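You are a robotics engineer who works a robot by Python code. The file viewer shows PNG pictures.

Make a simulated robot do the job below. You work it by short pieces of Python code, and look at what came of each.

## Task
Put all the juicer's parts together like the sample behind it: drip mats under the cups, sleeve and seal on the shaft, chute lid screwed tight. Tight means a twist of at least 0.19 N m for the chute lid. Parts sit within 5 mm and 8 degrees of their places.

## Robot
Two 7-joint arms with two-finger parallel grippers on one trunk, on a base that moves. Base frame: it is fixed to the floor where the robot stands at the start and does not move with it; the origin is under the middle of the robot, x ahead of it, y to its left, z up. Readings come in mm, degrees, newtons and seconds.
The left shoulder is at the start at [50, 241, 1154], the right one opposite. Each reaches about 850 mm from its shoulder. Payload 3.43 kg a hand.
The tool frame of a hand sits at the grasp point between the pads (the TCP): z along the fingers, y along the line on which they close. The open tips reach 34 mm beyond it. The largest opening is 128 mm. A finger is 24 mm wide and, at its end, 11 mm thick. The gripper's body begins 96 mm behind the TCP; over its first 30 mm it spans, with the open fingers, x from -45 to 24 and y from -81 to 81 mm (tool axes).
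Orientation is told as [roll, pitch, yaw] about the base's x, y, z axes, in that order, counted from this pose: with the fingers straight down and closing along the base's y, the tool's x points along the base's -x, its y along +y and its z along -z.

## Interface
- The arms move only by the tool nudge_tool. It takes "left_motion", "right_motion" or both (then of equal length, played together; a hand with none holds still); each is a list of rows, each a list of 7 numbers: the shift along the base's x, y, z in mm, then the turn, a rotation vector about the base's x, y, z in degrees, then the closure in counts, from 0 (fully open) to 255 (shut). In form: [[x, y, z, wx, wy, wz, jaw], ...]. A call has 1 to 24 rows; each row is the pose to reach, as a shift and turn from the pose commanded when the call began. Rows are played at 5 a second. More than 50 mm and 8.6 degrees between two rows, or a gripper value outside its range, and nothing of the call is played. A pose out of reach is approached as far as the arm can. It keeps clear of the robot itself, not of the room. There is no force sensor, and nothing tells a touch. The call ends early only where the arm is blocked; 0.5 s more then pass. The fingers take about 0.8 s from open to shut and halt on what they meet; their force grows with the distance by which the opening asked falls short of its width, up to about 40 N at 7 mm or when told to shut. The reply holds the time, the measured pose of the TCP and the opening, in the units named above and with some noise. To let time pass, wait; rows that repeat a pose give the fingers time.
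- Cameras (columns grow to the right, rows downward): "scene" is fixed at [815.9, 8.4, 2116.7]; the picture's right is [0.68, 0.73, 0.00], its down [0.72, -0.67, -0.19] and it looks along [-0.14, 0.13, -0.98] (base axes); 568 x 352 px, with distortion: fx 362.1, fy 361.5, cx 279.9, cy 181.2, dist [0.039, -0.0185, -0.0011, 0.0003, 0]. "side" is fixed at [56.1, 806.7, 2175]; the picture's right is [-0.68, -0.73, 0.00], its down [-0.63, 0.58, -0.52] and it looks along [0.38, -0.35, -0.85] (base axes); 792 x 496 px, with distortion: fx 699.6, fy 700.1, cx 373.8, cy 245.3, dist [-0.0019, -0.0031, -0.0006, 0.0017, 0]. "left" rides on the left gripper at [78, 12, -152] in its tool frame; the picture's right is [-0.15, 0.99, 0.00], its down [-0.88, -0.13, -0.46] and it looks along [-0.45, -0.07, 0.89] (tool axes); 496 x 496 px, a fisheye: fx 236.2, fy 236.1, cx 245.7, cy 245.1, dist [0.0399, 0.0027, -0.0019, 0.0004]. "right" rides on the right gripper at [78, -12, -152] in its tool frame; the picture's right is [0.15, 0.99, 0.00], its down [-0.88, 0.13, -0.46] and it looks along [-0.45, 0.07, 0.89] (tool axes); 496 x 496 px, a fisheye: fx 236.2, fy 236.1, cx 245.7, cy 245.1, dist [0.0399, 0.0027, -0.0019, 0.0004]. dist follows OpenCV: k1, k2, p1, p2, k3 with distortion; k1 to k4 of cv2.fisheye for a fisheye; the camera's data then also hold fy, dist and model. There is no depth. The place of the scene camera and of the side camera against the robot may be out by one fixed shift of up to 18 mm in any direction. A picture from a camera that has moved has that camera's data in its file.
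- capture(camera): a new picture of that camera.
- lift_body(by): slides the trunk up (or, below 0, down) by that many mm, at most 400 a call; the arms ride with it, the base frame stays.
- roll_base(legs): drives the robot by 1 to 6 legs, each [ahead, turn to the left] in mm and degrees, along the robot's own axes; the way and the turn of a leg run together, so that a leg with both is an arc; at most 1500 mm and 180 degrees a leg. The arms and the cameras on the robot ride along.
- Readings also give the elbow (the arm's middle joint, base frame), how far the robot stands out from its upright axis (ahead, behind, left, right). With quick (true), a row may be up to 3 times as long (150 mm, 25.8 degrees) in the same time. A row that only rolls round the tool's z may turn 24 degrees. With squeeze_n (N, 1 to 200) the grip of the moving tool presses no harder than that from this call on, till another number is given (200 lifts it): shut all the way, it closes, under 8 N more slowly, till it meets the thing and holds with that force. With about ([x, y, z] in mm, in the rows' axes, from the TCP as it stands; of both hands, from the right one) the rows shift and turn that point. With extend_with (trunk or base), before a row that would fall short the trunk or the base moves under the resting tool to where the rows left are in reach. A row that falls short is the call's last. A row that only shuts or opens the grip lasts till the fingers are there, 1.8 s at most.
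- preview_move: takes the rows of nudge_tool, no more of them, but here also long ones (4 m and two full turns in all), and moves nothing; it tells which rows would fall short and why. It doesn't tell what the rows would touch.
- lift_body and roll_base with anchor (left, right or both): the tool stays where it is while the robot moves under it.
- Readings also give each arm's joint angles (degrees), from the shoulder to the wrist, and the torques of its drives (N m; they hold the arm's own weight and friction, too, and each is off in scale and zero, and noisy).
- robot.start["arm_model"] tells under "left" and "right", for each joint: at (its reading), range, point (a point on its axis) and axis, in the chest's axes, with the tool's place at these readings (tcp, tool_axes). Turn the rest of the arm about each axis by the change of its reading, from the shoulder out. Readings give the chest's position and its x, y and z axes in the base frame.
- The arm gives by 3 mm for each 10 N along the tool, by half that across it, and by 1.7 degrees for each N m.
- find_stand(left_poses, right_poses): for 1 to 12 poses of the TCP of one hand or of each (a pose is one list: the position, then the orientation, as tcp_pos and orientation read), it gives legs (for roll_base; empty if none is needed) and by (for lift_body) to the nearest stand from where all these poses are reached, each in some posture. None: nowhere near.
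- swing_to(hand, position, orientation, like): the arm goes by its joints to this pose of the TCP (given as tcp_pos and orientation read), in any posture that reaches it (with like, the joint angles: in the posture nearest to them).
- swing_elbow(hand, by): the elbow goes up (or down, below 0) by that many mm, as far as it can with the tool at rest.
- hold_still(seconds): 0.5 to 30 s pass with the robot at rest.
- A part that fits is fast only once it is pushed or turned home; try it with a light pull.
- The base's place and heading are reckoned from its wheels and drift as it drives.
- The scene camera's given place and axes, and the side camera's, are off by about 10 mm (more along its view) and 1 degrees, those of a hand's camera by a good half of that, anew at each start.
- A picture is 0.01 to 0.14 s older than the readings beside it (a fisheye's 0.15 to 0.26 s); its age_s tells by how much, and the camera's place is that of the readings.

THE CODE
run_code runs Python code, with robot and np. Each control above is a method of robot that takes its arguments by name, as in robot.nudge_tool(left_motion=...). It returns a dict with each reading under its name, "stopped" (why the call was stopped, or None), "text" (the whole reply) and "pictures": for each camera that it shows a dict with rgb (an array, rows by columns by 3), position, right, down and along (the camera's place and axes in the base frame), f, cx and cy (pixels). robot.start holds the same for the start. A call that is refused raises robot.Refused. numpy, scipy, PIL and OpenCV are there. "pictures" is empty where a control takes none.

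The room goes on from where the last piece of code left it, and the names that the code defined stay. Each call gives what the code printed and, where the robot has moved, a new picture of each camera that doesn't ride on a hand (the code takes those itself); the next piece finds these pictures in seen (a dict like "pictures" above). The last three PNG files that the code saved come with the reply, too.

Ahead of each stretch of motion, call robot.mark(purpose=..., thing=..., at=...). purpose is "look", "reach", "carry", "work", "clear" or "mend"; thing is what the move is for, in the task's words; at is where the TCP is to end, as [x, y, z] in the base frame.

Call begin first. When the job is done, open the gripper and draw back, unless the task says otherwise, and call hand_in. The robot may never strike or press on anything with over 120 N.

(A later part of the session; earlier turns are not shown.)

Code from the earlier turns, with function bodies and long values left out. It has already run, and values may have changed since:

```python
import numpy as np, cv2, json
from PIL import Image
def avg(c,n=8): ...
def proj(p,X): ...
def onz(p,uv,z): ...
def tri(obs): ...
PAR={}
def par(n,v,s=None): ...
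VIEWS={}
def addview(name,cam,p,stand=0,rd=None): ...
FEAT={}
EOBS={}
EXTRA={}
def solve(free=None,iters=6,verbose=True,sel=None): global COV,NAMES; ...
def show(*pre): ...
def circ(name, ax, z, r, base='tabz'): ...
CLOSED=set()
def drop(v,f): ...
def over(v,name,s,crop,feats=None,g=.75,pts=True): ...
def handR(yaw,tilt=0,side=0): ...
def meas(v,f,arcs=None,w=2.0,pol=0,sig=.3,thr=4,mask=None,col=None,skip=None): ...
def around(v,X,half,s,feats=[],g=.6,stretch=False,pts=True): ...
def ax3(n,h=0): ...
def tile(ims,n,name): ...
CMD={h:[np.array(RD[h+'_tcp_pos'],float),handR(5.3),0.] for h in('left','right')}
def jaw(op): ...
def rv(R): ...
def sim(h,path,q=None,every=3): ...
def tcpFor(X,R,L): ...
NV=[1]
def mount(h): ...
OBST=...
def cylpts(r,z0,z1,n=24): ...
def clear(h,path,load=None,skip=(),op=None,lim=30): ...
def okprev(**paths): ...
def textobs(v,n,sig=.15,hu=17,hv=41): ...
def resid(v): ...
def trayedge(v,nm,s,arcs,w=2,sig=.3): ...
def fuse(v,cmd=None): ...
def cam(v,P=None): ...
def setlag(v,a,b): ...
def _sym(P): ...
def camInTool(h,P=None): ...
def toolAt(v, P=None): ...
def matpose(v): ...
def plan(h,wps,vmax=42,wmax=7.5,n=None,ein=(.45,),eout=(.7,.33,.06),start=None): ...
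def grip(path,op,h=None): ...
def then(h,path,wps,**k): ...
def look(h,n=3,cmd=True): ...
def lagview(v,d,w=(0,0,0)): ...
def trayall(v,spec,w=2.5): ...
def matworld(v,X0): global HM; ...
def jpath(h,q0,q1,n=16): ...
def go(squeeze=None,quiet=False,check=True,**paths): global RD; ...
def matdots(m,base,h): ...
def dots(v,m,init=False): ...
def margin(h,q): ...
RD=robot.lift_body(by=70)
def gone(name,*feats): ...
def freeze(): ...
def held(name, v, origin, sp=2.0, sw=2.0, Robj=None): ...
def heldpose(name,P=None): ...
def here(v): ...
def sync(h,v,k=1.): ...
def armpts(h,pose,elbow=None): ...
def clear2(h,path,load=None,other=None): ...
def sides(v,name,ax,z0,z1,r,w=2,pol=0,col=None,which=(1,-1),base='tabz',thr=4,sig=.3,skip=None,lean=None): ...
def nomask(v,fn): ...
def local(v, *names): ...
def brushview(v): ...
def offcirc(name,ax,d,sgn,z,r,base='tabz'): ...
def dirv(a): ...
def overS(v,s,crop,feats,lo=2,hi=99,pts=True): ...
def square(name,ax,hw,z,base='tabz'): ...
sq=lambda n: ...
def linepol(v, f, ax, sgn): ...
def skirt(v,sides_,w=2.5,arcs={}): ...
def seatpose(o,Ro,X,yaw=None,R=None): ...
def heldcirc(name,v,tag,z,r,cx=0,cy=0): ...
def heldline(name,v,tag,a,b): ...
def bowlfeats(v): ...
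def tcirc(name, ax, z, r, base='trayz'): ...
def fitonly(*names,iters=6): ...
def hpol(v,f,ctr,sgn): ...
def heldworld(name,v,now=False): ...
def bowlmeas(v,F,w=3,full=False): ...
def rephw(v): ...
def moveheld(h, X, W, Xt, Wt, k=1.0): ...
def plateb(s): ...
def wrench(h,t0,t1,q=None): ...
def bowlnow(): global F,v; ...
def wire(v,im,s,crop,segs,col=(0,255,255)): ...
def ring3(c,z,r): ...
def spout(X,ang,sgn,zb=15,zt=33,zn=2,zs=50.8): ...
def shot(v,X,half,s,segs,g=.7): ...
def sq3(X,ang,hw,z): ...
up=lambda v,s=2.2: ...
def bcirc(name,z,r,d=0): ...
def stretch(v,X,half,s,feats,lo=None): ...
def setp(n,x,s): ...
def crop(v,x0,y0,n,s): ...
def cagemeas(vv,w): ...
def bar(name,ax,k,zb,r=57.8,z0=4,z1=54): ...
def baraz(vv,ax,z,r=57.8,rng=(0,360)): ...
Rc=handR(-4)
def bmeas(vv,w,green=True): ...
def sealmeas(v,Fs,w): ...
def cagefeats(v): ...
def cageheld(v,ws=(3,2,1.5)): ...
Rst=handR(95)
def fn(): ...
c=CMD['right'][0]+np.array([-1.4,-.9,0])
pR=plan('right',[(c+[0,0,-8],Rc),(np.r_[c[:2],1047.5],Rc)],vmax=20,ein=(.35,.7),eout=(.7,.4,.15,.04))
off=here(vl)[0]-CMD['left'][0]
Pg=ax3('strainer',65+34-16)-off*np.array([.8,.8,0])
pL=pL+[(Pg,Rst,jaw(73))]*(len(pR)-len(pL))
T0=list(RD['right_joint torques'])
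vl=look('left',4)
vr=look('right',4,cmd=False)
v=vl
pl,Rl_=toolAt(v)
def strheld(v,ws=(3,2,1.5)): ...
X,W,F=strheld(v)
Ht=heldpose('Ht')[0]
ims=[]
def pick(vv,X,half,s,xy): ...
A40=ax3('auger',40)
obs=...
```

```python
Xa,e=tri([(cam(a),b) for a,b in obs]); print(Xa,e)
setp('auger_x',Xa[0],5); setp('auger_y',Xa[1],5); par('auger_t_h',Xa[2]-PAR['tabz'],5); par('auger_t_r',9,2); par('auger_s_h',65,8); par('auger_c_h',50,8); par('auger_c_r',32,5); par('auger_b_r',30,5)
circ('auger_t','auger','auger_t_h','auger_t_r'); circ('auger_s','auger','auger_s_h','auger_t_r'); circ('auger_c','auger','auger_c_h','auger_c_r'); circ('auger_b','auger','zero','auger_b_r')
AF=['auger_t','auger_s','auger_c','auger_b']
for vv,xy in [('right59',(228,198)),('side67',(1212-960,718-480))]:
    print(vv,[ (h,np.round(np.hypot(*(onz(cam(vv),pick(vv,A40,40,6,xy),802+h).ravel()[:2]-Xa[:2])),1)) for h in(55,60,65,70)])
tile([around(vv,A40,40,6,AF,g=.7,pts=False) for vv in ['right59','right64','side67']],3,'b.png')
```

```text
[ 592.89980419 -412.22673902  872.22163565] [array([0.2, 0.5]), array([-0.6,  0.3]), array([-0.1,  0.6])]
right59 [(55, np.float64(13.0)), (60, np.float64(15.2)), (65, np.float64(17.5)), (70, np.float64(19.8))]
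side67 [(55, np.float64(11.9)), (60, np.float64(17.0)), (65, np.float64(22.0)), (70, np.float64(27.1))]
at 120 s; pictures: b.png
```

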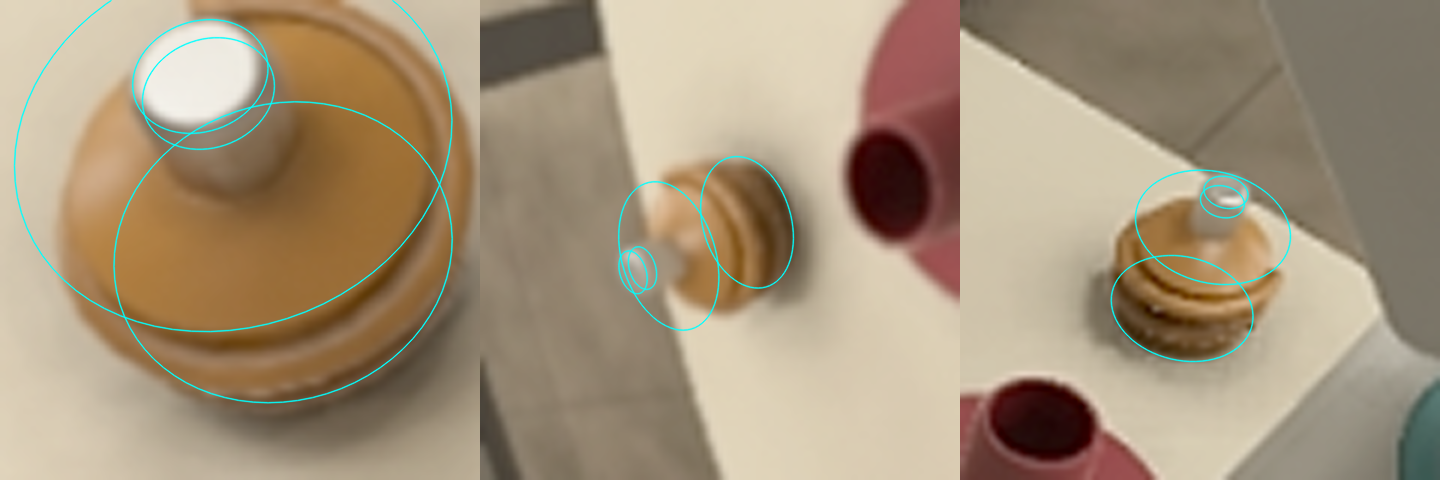

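```python
PAR['auger_s_h']=50; PAR['auger_c_h']=38; PAR['auger_c_r']=28.5; gone('str'); OBST['auger']=('auger',0,50,36); OBST['stud']=('auger',50,71,9)
c=CMD['right'][0].copy()
pA=[(np.r_[c[:2],1050.0],Rc,CMD['right'][2])]; pA=grip(pA,68); pA=then('right',pA,[(np.r_[c[:2],1095],Rc,jaw(66))],eout=(.8,))
save=[list(CMD['left']),list(CMD['right'])]; CMD['right']=list(pA[-1])
Ra=handR(-45); Pa=ax3('auger',70.5+15+34)
pR=plan('right',[((556,40,1115),handR(-10),jaw(60)),((585,-300,1030),handR(-37),jaw(42)),(Pa+[0,0,25],Ra,jaw(38)),(Pa,Ra,jaw(38))],ein=(.7,))
c=CMD['left'][0]; Ptj=tcpFor([548.6,109.3,994],Rst,Ht)
pL=plan('left',[(c+[2,-3,50],Rst),((490,335,1090),Rst),((535,175,1165),Rst),(Ptj+[0,0,62],Rst),(Ptj,Rst)])
ldt=np.vstack([cylpts(61,17,22),cylpts(48,22,45),cylpts(43,45,83)])
print(len(pA),len(pL),len(pR)); clear('right',pR); clear('left',pL[:-5],ldt); clear2('left',pL,ldt,other=pR); sim('left',pL,every=3); sim('right',pR,every=4)
CMD['left'],CMD['right']=save
```

```text
4 16 17
clear 17 rows {'finger/stud': (17.6, 16.7), 'finger/bowl': (17.7, 0.0)}
clear 11 rows {'load/table': (6.0, 0.0), 'load/bowl': (27.4, 9.0)}
hands apart (189, 0)
0 [461. 409. 903.] [  93   92 -113  132 -103   76  -49] 0.0 elbow [ 215.  564. 1218.]
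3 [ 473.  381. 1020.] [102  89 -95 135 -85  95 -44] 0.0 elbow [ 236.  564. 1229.]
6 [ 499.  309. 1112.] [ 126   69 -103  130  -66   98  -29] 0.0 elbow [ 319.  544. 1299.]
9 [ 528.  202. 1162.] [ 133   44 -103  119  -55   91  -18] 0.0 elbow [ 395.  471. 1381.]
12 [ 548.  109. 1121.] [ 125   26 -102  114  -60   83   -8] 0.0 elbow [ 462.  395. 1385.]
15 [ 548.  109. 1077.] [ 118   27 -102  117  -67   80   -5] 0.0 elbow [ 479.  398. 1355.]
0 [ 551.   83. 1105.] [120   6 -99  99 -61  81 -80] 0.0 elbow [ 552. -216. 1378.]
4 [ 567.  -76. 1102.] [ 122   36 -103  119  -64   84  -76] 0.0 elbow [ 519. -372. 1362.]
8 [ 580. -231. 1058.] [ 118   67 -107  127  -76   91  -84] 0.0 elbow [ 431. -492. 1286.]
12 [ 591. -378.  992.] [ 103   89 -103  119  -90   90 -103] 0.0 elbow [ 333. -533. 1226.]
16 [ 593. -412.  921.] [  84   91  -97  113  -95   78 -107] 0.0 elbow [ 325. -534. 1221.]
at 120 s; pictures: none, as the robot has not moved
```

```python
robot.mark(purpose='clear',thing='orange cage',at=[float(x) for x in pA[-1][0]])
go(right=pA)
pL=plan('left',[(c+[2,-3,50],Rst),((490,335,1090),Rst),((535,175,1165),Rst),(Ptj+[0,0,62],Rst),(Ptj,Rst)],ein=(.3,.7),eout=(.75,.5,.25,.05))
print(len(pL))
robot.mark(purpose='carry',thing='strainer',at=[float(x) for x in Ptj])
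# stop with the strainer's foot just inside the rim, since its hold is not yet proven
Ptj2=Ptj+[0,0,50]
pL=plan('left',[(c+[2,-3,50],Rst),((490,335,1090),Rst),((535,175,1165),Rst),(Ptj+[0,2,75],Rst),(Ptj2,Rst)],ein=(.3,.7))
robot.mark(purpose='carry',thing='strainer',at=[float(x) for x in Ptj2])
go(left=pL,right=pR)
vl=look('left',4); vr=look('right',4)
Image.fromarray(up(vl)).save('l.png'); Image.fromarray(up(vr)).save('r.png')
```

```text
right t 122.5 pos [ 547.6  108.6 1093.1] err [ 0.7 -0.1 -1.9] [-0.1 -0.1 -0. ] open 66.4 q [117.3, 1.3, -98.1, 95.4, -63.2, 81.0, -80.7] elbow [555.1, -185.9, 1367.3] tq [11.9, 3.11, 5.32, -1.93, -0.14, -0.04, 0.03] chest [210.5, 8.4, 1227.7]
17
left t 126.4 pos [ 548.6  108.4 1126.1] err [ 0.1 -0.3 -0.4] [-0.1 -0.2 -0.1] open 69.6 q [119.5, 27.3, -95.3, 113.3, -62.7, 87.6, -6.1] elbow [477.1, 401.1, 1367.2] tq [11.21, 0.53, 5.65, -3.11, 0.07, 0.03, -0.06] chest [209.8, 8.3, 1227.4]
right t 126.4 pos [ 594.2 -412.8  922.1] err [ 1.3 -0.6  0.9] [-0.1  0.1  0.2] open 38.2 q [107.9, 90.5, -120.7, 113.0, -95.3, 78.3, -106.8] elbow [330.3, -534.5, 1221.2] tq [7.42, -3.12, 5.96, 0.97, -0.1, 0.14, 0.06] chest [209.8, 8.3, 1227.4]
left69 tool-cmd [ 0.2  -0.69 -0.43] [-0.07 -0.14 -0.09]
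right70 tool-cmd [ 1.67 -0.76  1.15] [-0.06  0.01  0.11]
at 126 s; pictures: scene, side, l.png, r.png
```

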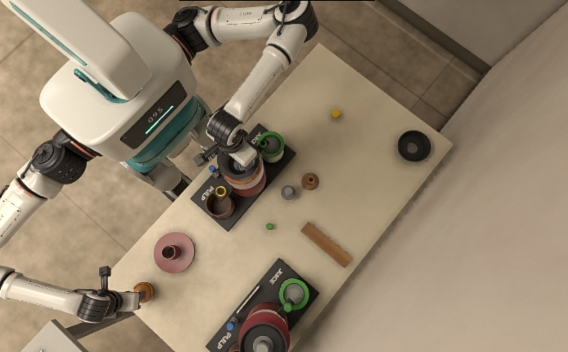

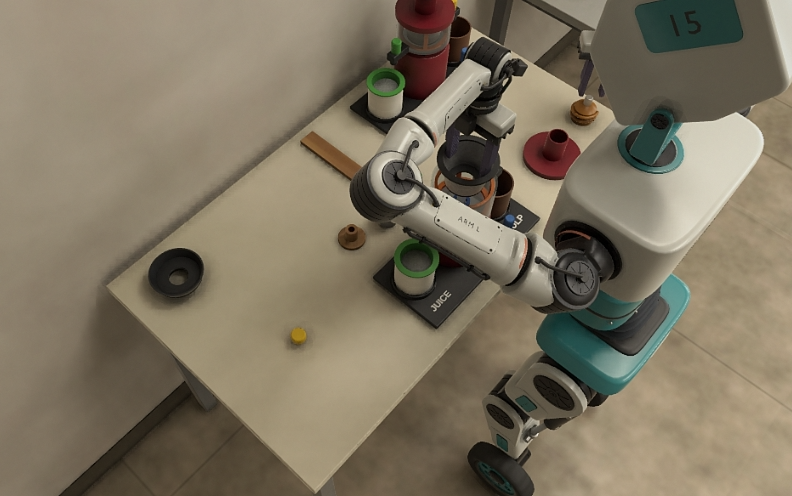

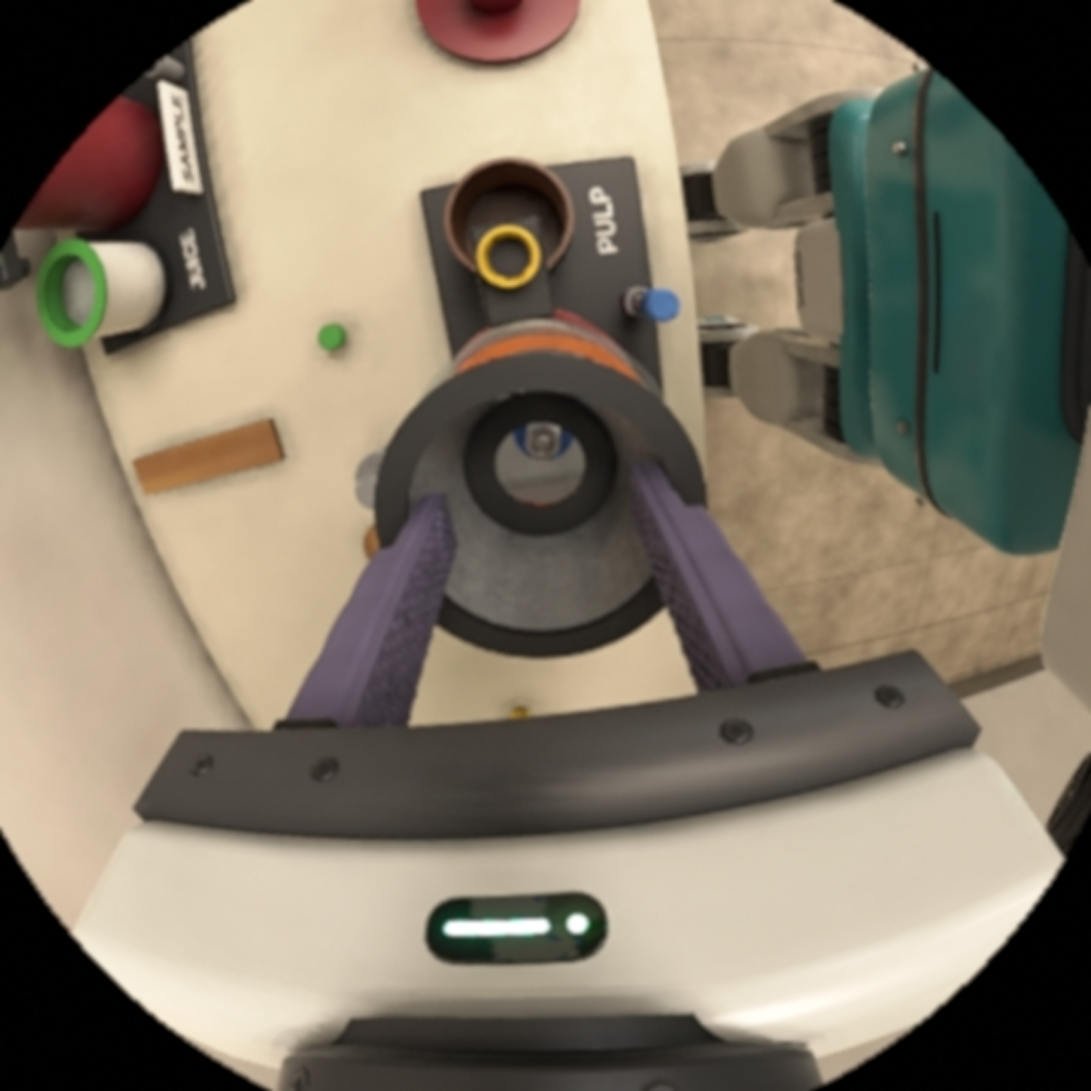

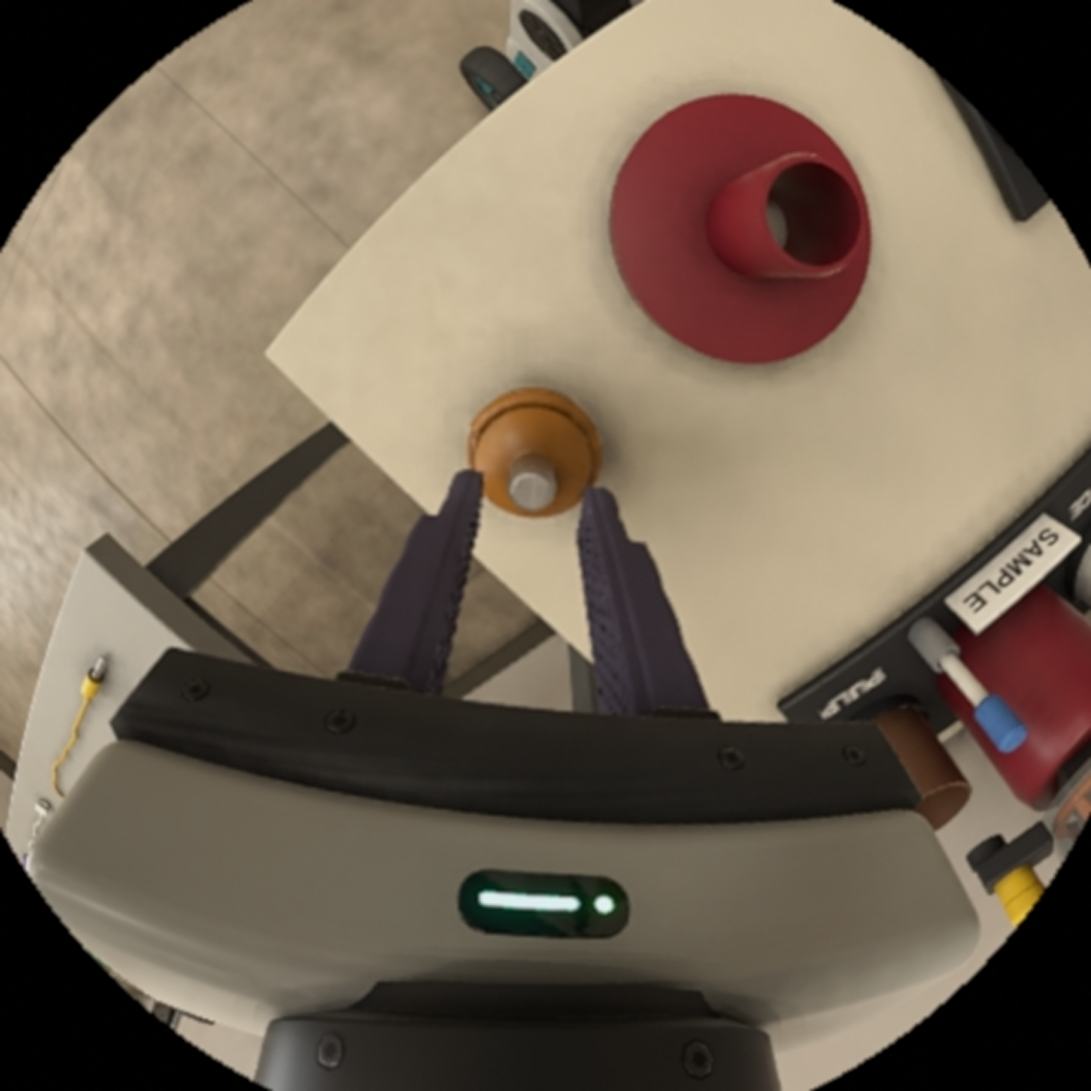

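```python
v=vl; textobs(v,'tP'); trayall(v,{'r':[(.7,.95)],'n':[(.05,.25)],'f':[(.78,.95)]}); bmeas(v,2,False); local(v); resid(v)
X,W,F=strheld(v)
a=around(v,X+[0,0,50],90,4,list(F.values())+['SL_t','B.yo'],g=.6)
v=vr; textobs(v,'tS')
for w in(3,2,1.5):
    meas(v,'auger_t',[(95,265)],w,col=(-.2,-.4,-1),thr=3); meas(v,'auger_t',[(95,265)],w,col=(.4,-.2,-1),thr=3)
    meas(v,'auger_s',[(-80,80)],w,col=(.8,.1,-.6),thr=2); meas(v,'auger_c',[(-70,70)],w,pol=-1,thr=3)
    meas('right59','auger_t',None,w,pol=-1); meas('right59','auger_s',[(-60,60)],w,col=(.8,.1,-.6),thr=2); meas('right59','auger_c',[(-30,90)],w,pol=-1,thr=3)
    meas('right59','auger_b',[(-20,20)],w,col=(-.5,0,.8),thr=2); meas('right64','auger_b',[(-50,50)],w,pol=1,thr=2)
    fitonly('auger')
show('auger'); local(v); print(here(v)[0],here(v)[0]-CMD['right'][0])
b=stretch(v,ax3('auger',50),40,9,AF)
tile([a,b],2,'b.png')
```

```text
tP [-0.01  0.06]; tray.r@left69 19 -0.32 0.07; tray.n@left69 31 -0.05 0.09; tray.f@left69 26 -0.06 0.06; B.yo 37 -0.12 0.15; B.yi 23 0.18 0.27; 
Ht_hx=-0.2(0.2) Ht_wx=-0.0(0.2) Ht_hy=-0.2(0.1) Ht_wy=0.5(0.2) Ht_hz=82.5(0.2) Ht_wz=-0.0(1.5)
strainer [ 548.94  108.25 1043.79] [-0.56  0.04  0.02]
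auger_x=594.0(0.1) auger_y=-412.1(0.1) auger_t_h=73.8(0.2) auger_t_r=8.2(0.1) auger_s_h=44.8(0.3) auger_c_h=37.1(0.7) auger_c_r=27.5(0.2) auger_b_r=28.7(0.1)
[ 594.74773597 -412.50648761  922.10838188] [ 1.84793179 -0.27974859  0.91933752]
at 126 s; pictures: b.png
```

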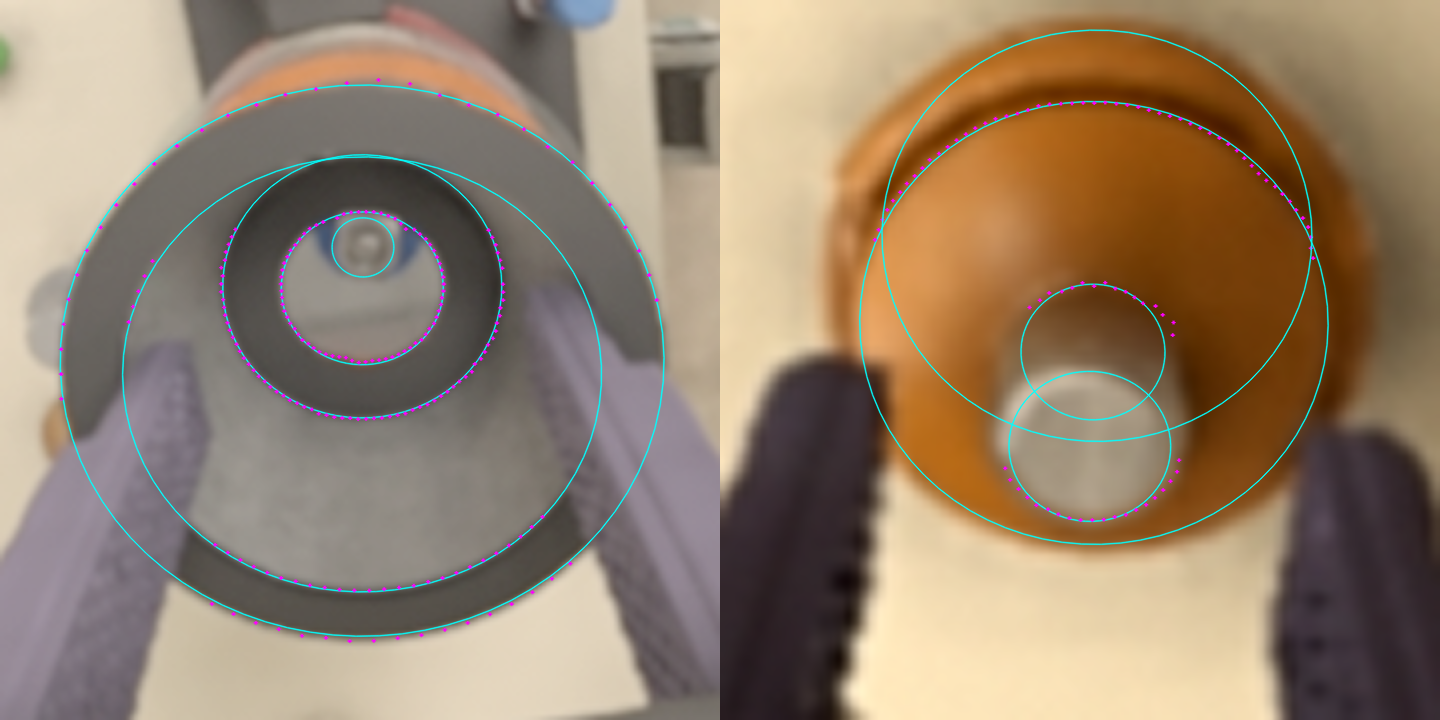

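```python
c=CMD['left'][0]+np.array([-.2,.9,0])
pL=plan('left',[(c+[0,0,-12],Rst),(np.r_[c[:2],1052.3],Rst)],vmax=18,ein=(.5,),eout=(.7,.5,.3,.12,.03))
off=here(vr)[0]-CMD['right'][0]
Pg=ax3('auger',52.5+34)-off*np.array([.8,.8,0.3])
pR=plan('right',[(Pg,Ra,jaw(34))],eout=(.6,.25,.05)); pR=pR+[(Pg,Ra,jaw(10))]*(len(pL)-len(pR))
print(len(pL),[round(float(p[0][2]),1) for p in pL])
T0=list(RD['left_joint torques'])
robot.mark(purpose='carry',thing='strainer',at=[float(x) for x in pL[-1][0]])
go(left=pL,right=pR)
print(wrench('left',T0,RD['left_joint torques']))
vl=look('left',4,cmd=False); vr=look('right',4)
v=vl; textobs(v,'tP'); trayall(v,{'r':[(.7,.95)],'n':[(.05,.25)],'f':[(.78,.95)]}); bmeas(v,2,False); local(v)
X,W,F=strheld(v)
a=around(v,X+[0,0,50],100,3.6,list(F.values())+['SL_t','B.yo','B.t'],g=.6)
b=stretch(vr,ax3('auger',50),45,8,AF); tile([a,b],2,'b.png')
```

```text
8 [1117.6, 1099.7, 1081.8, 1069.3, 1060.4, 1055.0, 1052.8, 1052.3]
left t 128.3 pos [ 548.5  110.3 1055. ] err [0.2 0.7 2.7] [-0.1 -0.1 -0.1] open 69.6 q [113.1, 27.2, -101.6, 118.3, -72.2, 79.9, -3.0] elbow [485.6, 401.7, 1339.8] tq [8.43, -1.24, 4.28, -1.6, 0.08, -0.62, -0.07] chest [208.3, 9.3, 1228.1]
right t 128.3 pos [ 592.6 -411.8  888.7] err [0.1 0.1 0.8] [-0.1  0.1  0.2] open 18.9 q [103.3, 88.5, -123.6, 111.3, -97.4, 71.2, -106.0] elbow [336.5, -530.2, 1222.2] tq [6.53, -2.64, 5.44, 0.91, -0.04, 0.08, 0.03] chest [208.3, 9.3, 1228.1]
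[ 1.82  3.56  9.16 -0.15  0.47  0.01]
left71 tool-cmd [-0.7   0.44  2.62] [-0.06 -0.11 -0.11]
right72 tool-cmd [-0.26  0.25  1.16] [-0.1   0.1   0.15]
Ht_hx=-0.2(0.2) Ht_wx=0.1(0.2) Ht_hy=-0.2(0.1) Ht_wy=0.3(0.2) Ht_hz=82.2(0.2) Ht_wz=-0.0(1.5)
strainer [547.76 110.65 972.78] [-0.34 -0.12  0.02]
at 128 s; pictures: scene, side, b.png
```

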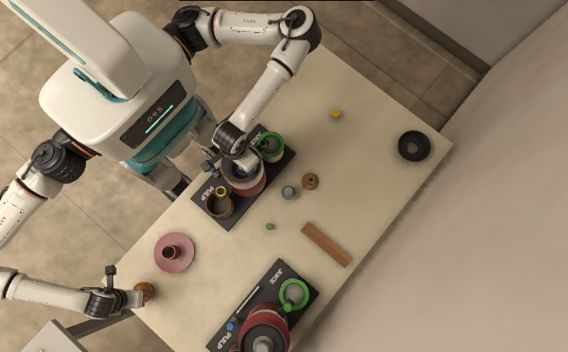

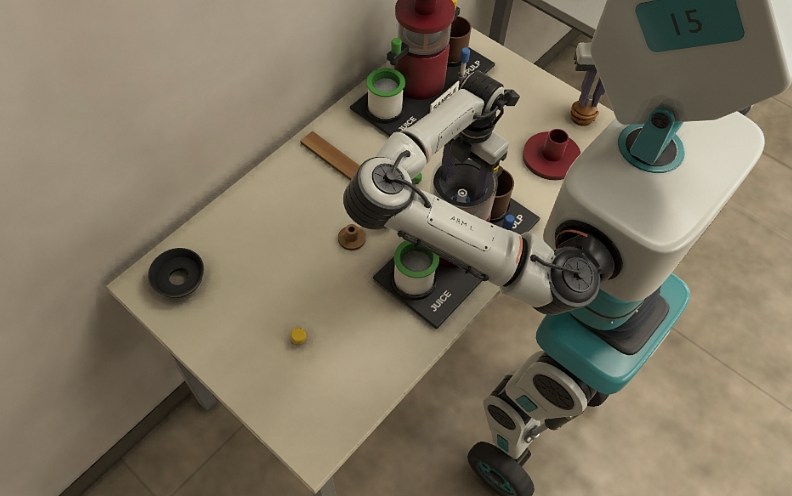

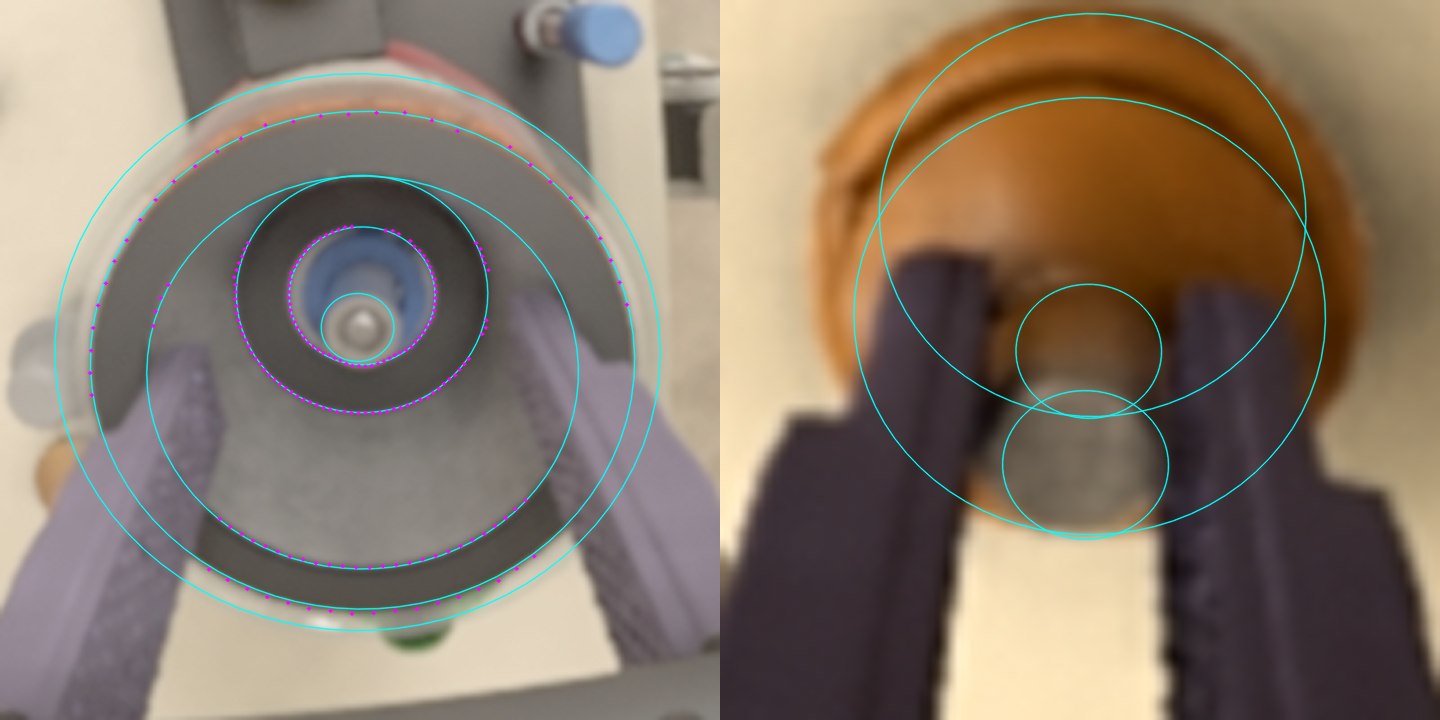

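```python
for k in list(EOBS):
    if k[1].startswith('auger'): drop(*k)
textobs(vr,'tS'); lagview('right70',[0,0,1.5])
setp('auger_t_r',9.9,.3); setp('auger_t_h',71,3); setp('auger_s_h',48,4); setp('auger_c_r',28.3,2); setp('auger_c_h',37,4); par('auger_k_r',8.2,1); circ('auger_k','auger','auger_t_h','auger_k_r')
EXTRA['augerr']=lambda P:(P['auger_c_r']-P['auger_b_r'])/1.5
def fn(w):
    meas('right70','auger_t',[(90,270)],w,col=(.6,-.1,-.9),thr=3); meas('right70','auger_s',[(-80,80)],w,col=(.8,.1,-.6),thr=2)
    meas('right70','auger_c',[(-70,70)],w,pol=-1,thr=3); FEAT['auger_c2']=FEAT['auger_c']; CLOSED.add('auger_c2'); meas('right70','auger_c2',[(150,215)],w,col=(-.1,.4,.9),thr=3)
    meas(vr,'auger_c',[(-65,65)],w,pol=-1,thr=3); meas(vr,'auger_s',[(-50,50)],w,col=(.8,.1,-.6),thr=1.5)
    meas('right59','auger_k',None,w,pol=-1); meas('right59','auger_s',[(-60,60)],w,col=(.8,.1,-.6),thr=2); meas('right59','auger_c',[(-30,90)],w,pol=-1,thr=3)
    meas('right64','auger_b',[(-50,50)],w,pol=1,thr=2); meas('right64','auger_c',[(-50,50)],w,pol=-1,thr=2); meas('right32','auger_c',[(-50,50)],w,pol=-1,thr=2); meas('right32','auger_s',[(-60,60)],w,col=(.8,.1,-.6),thr=2)
for w in(2.5,1.5,1.5):
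    fn(w); solve(free=lambda n:n.startswith(('auger_','right70_',vr+'_')),sel=lambda a,f:f.startswith('auger') or a in('right70',vr),verbose=False)
show('auger'); pr,Rr=toolAt(vr); Ha=Rr.T@(ax3('auger')-pr); Ra0=Rr.T; print(Ha,pr)
AF=['auger_t','auger_k','auger_s','auger_c','auger_c2','auger_b']
tile([stretch(vv,ax3('auger',45),45,5,AF) for vv in('right70',vr)]+[around(vv,ax3('auger',45),45,5,AF) for vv in('right59','right32')],2,'b.png')
```

```text
auger_x=593.6(0.1) auger_y=-412.2(0.1) auger_t_h=72.1(0.3) auger_t_r=9.5(0.1) auger_s_h=47.5(0.4) auger_c_h=37.5(0.3) auger_c_r=28.0(0.1) auger_b_r=31.5(0.4) auger_k_r=7.9(0.1)
[-1.47484661 -0.13905248 87.48822648] [ 592.70066374 -410.99322045  889.17730081]
at 128 s; pictures: b.png
```

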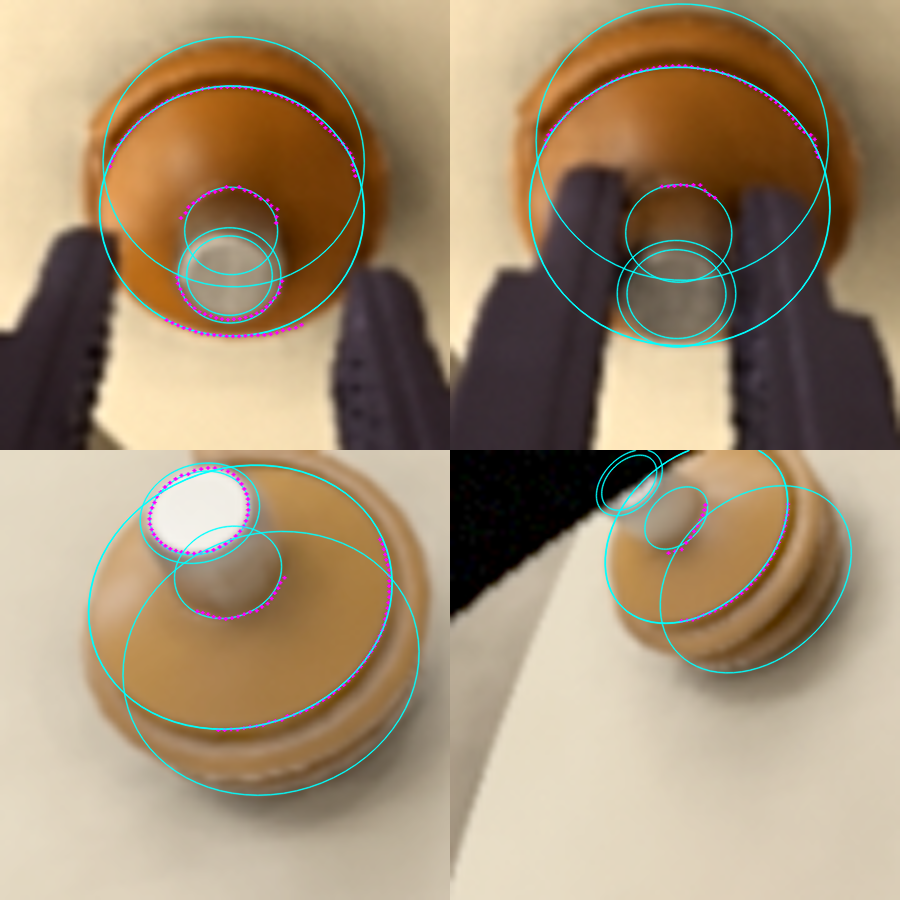

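```python
show('gplug','yplug'); print([k for k in EOBS if k[1].startswith('gplug')])
ims=[]
for vv in ['right34','right32','right4','left9','left10','left37','left58','right2']:
    try: ims.append(stretch(vv,ax3('gplug',12),18,10,[]))
    except Exception as e: print(vv,e)
for vv in ['left63','right64','right50','left29']:
    try: ims.append(stretch(vv,ax3('yplug',12),18,10,[]))
    except Exception as e: print(vv,e)
tile(ims,4,'b.png')
```

```text
gplug_x=730.2 gplug_y=46.1 gplug_t_h=24.1 gplug_t_r=12.1
yplug_x=599.9 yplug_y=517.1 yplug_t_h=24.8 yplug_t_r=15.6 yplug_m_h=16.3
[('scene0', 'gplug_t'), ('side0', 'gplug_t'), ('right0', 'gplug_t'), ('right2', 'gplug_t'), ('left9', 'gplug_t'), ('right11', 'gplug_t')]
left10 index -1 is out of bounds for axis 0 with size 0
at 128 s; pictures: b.png
```

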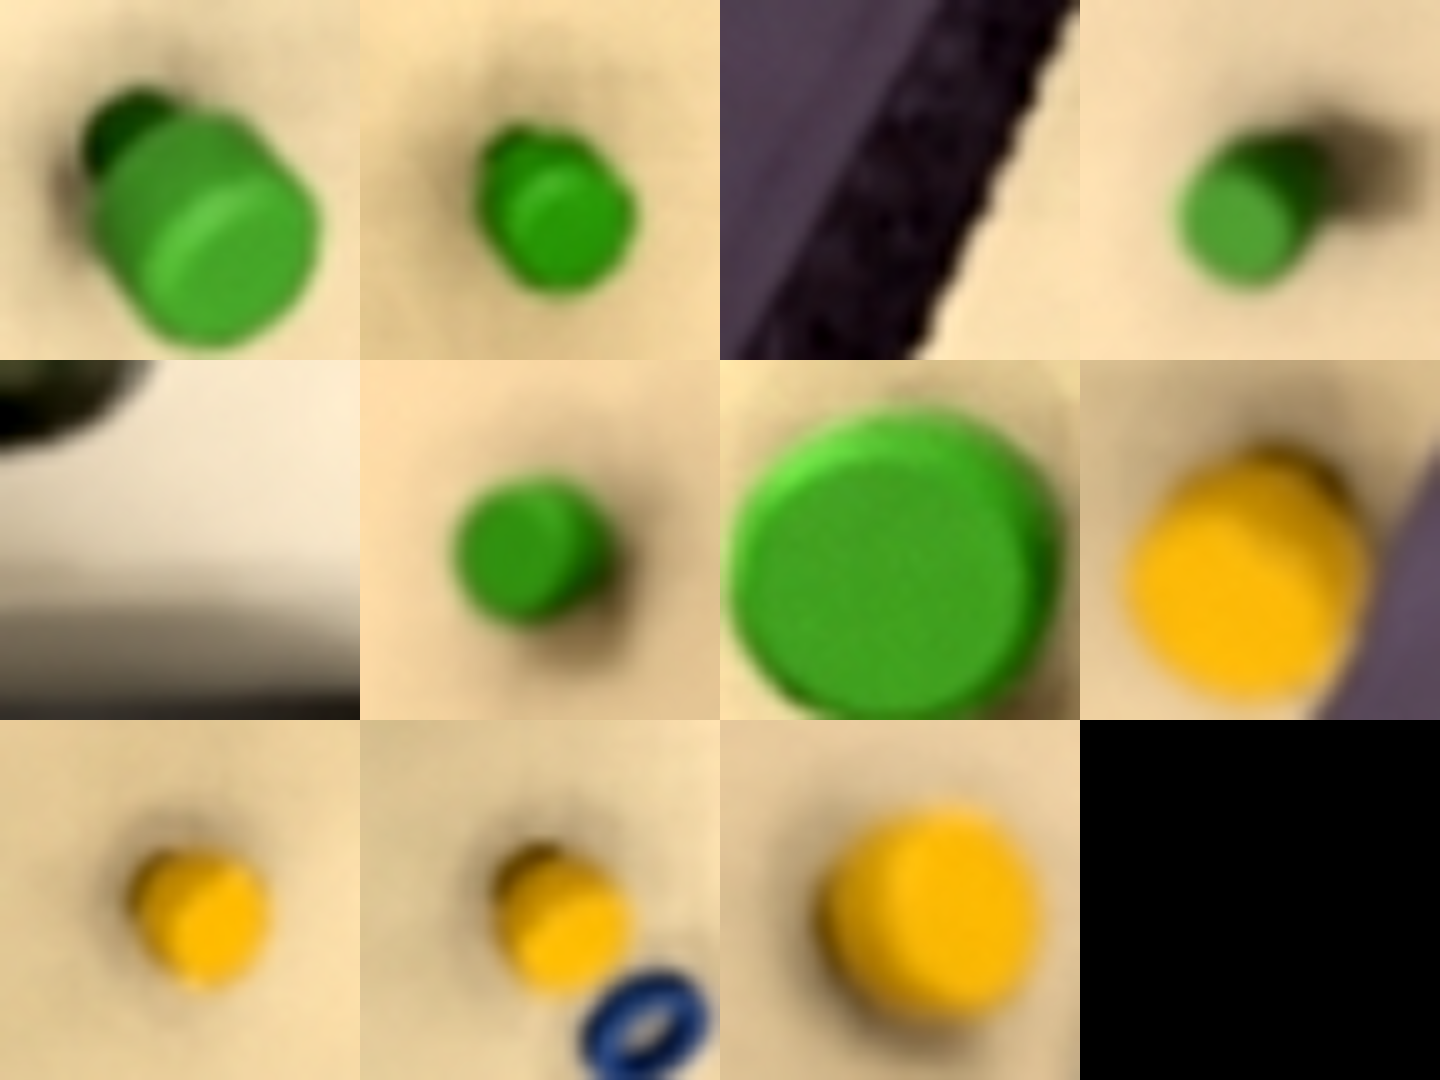

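```python
for k in list(EOBS):
    if k[1].startswith(('gplug','yplug')): drop(*k)
setp('gplug_t_h',26,4); setp('gplug_t_r',12,1.5); par('gplug_m_h',12,4); par('gplug_b_r',7,1.5); setp('gplug_x',729.5,4); setp('gplug_y',47.5,4)
setp('yplug_t_h',26,4); setp('yplug_m_h',12,4); par('yplug_b_r',10.5,1.5)
for p_ in('gplug','yplug'):
    circ(p_+'_t',p_,p_+'_t_h',p_+'_t_r'); circ(p_+'_m',p_,p_+'_m_h',p_+'_t_r'); circ(p_+'_b',p_,'zero',p_+'_b_r')
gc=(.7,-.1,.6); yc=(-.3,0,.9)
for w in(3,2,1.5):
    for vv in['right34','right32','left9','left58','right2','left69']:
        meas(vv,'gplug_t',[(90,270)],w,col=gc)
        meas(vv,'gplug_m',[(-90,-50),(50,90)] if vv in('right34','right32') else [(-90,-40)] if vv=='left9' else [(-85,85)],w,col=gc)
    meas('right34','gplug_b',[(-60,60)],w,pol=1); meas('right32','gplug_b',[(-40,40)],w,pol=1)
    for vv in['left63','right64','right50','left29','left49','left24']:
        meas(vv,'yplug_t',[(90,270)],w,col=yc); meas(vv,'yplug_m',[(-90,-55),(55,90)] if vv not in('left49','left24') else [(-85,85)],w,col=yc)
    for vv in['right64','right50','left63']: meas(vv,'yplug_b',[(-45,45)],w,pol=1)
    meas('right34','gplug_m',[(-30,30)],w,pol=-1,thr=2) if False else None
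    fitonly('gplug','yplug')
show('gplug','yplug')
ims=[stretch(vv,ax3('gplug',12),18,10,['gplug_t','gplug_m','gplug_b']) for vv in['right34','right32','left9','left58']]+[stretch(vv,ax3('yplug',12),18,10,['yplug_t','yplug_m','yplug_b']) for vv in['left63','right64','right50','left29']]
tile(ims,4,'b.png')
```

```text
gplug_x=730.8(0.1) gplug_y=46.2(0.1) gplug_t_h=25.2(0.2) gplug_t_r=11.5(0.1) gplug_m_h=11.3(0.4) gplug_b_r=7.7(0.2)
yplug_x=600.3(0.1) yplug_y=517.1(0.1) yplug_t_h=24.8(0.2) yplug_t_r=15.6(0.1) yplug_m_h=16.1(0.5) yplug_b_r=10.9(0.2)
at 128 s; pictures: b.png
```

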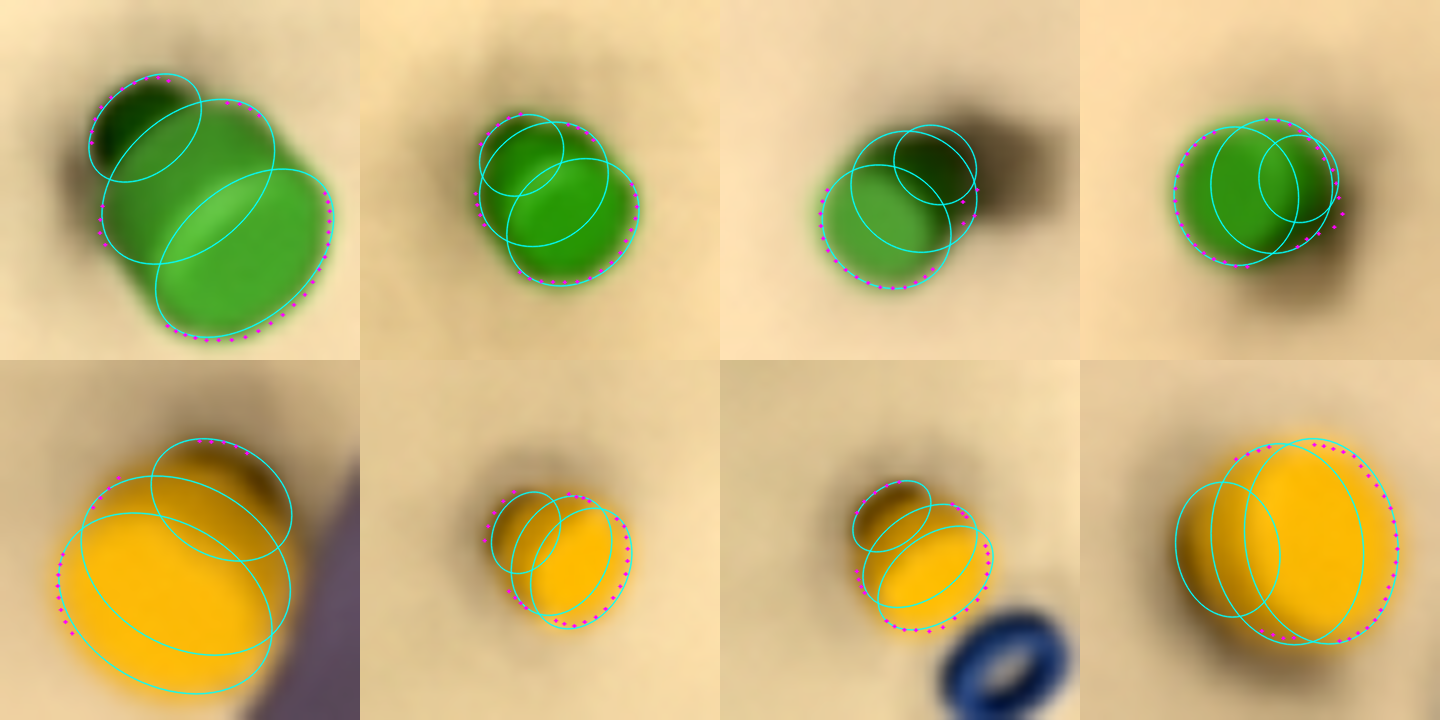

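```python
setp('yplug_m_h',11,.3); gone('auger'); gone('stud')
c=CMD['left'][0].copy()
pA=[(np.r_[c[:2],1054.4],Rst,CMD['left'][2])]; pA=grip(pA,54); pA=then('left',pA,[(np.r_[c[:2],1095],Rst,jaw(52))],eout=(.8,))
save=[list(CMD['left']),list(CMD['right'])]; CMD['left']=list(pA[-1])
Ry_=handR(95); Py=ax3('yplug',25+18+34)
pL=plan('left',[((553,165,1112),Ry_,jaw(52)),((590,440,1000),Ry_,jaw(50)),(Py+[0,0,25],Ry_),(Py,Ry_,jaw(50))],ein=(.7,))
Ha[0]=-1.3
c=CMD['right'][0]; Paj=tcpFor([548.6,109,1012],Ra,Ha)
pR=plan('right',[(c+[0,4,50],Ra),((580,-250,1075),Ra),((556,20,1160),Ra),(Paj+[0,0,45],Ra),(Paj,Ra)])
lda=cylpts(35,50,88)
print(len(pA),len(pL),len(pR)); clear('left',pL); clear('right',pR[:-4],lda); clear2('right',pR,lda,other=pL); sim('right',pR,every=4)
CMD['left'],CMD['right']=save
okprev(right=pR)
```

```text
4 15 19
clear 15 rows {'finger/yplug': (15.3, 14.7), 'finger/bowl': (17.9, 0.0)}
clear 15 rows {'load/table': (4.4, 0.0), 'load/bowl': (21.9, 14.7)}
hands apart (266, 18)
0 [ 592. -411.  907.] [  99   90 -115  112  -96   75 -106] 0.0 elbow [ 329. -533. 1223.]
4 [ 586. -320. 1036.] [107  82 -99 124 -84  95 -88] 0.0 elbow [ 367. -524. 1243.]
8 [ 573. -172. 1112.] [ 124   55 -103  124  -66   92  -62] 0.0 elbow [ 466. -452. 1332.]
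12 [ 559.  -12. 1158.] [ 128   24 -100  109  -55   86  -49] 0.0 elbow [ 521. -310. 1405.]
16 [ 548.  110. 1116.] [122   1 -99  93 -58  81 -43] 0.0 elbow [ 543. -188. 1390.]
18 [ 548.  110. 1099.] [119   1 -99  95 -61  80 -41] 0.0 elbow [ 550. -188. 1378.]
Traceback (most recent call last):
  File "code117", line 13, in <module>
    okprev(right=pR)
    ~~~~~~^^^^^^^^^^
  File "code21", line 4, in okprev
    if 'every row is in reach' not in t: raise RuntimeError(t)
                                         ^^^^^^^^^^^^^^^^^^^^^
RuntimeError: right hand would fall short: row 15, 16, 17, 18, 19 (row 15: the arm would meet the other arm; short by 42.0 mm and 0.0 degrees; no clear posture reaches the last pose from here; it does with the base 100.0 mm ahead and 0.0 to the left; with extend_with the robot looks for a place from which the rows are in reach)
at 128 s; pictures: scene, side
```

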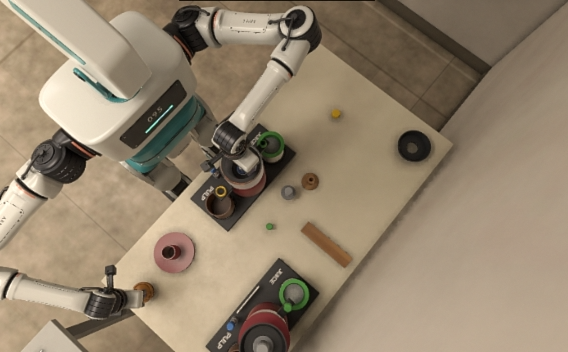

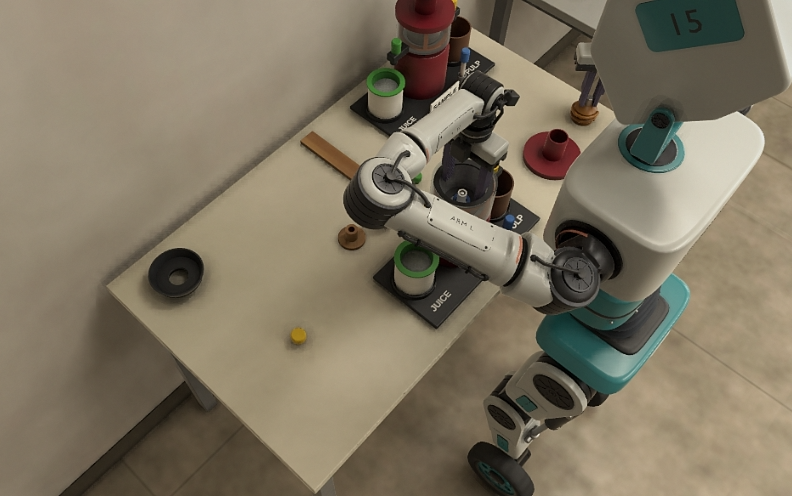

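```python
robot.mark(purpose='clear',thing='strainer',at=[float(x) for x in pA[-1][0]])
go(left=pA)
robot.mark(purpose='carry',thing='auger',at=[float(x) for x in Paj])
go(left=pL,right=pR)
vl=look('left',4); vr=look('right',6)
Image.fromarray(up(vl)).save('l.png'); Image.fromarray(up(vr)).save('r.png')
```

```text
left t 130.7 pos [ 550.7  109.8 1094.9] err [ 2.4  0.2 -0.1] [-0.2 -0.1 -0.1] open 52.1 q [116.3, 27.5, -97.7, 115.6, -67.1, 84.4, -5.1] elbow [481.7, 402.3, 1352.5] tq [11.25, 0.86, 5.54, -2.7, 0.03, 0.09, -0.05] chest [208.8, 9.1, 1228.0]
left t 134.8 pos [599.9 516.1 878.2] err [-0.4 -1.  -0.5] [0.2 0.  0.2] open 50.2 q [93.7, 72.3, -115.3, 89.7, -88.9, 68.2, -73.1] elbow [320.9, 551.7, 1225.7] tq [9.31, -0.61, 5.72, -0.59, 0.02, 0.08, -0.08] chest [210.1, 7.8, 1228.2]
right t 134.8 pos [ 547.1  110.9 1097.7] err [-0.7  0.9 -1.8] [-0.1  0.2  0.2] open 18.9 q [118.0, 0.9, -97.8, 94.2, -62.1, 81.6, -40.7] elbow [553.0, -184.2, 1370.1] tq [12.85, 4.05, 6.26, -2.69, -0.08, 0.07, -0.01] chest [210.1, 7.8, 1228.2]
left73 tool-cmd [-0.82 -1.4  -0.09] [ 0.11 -0.02  0.14]
right74 tool-cmd [-0.52  1.55 -0.89] [-0.06  0.13  0.13]
at 135 s; pictures: scene, side, l.png, r.png
```

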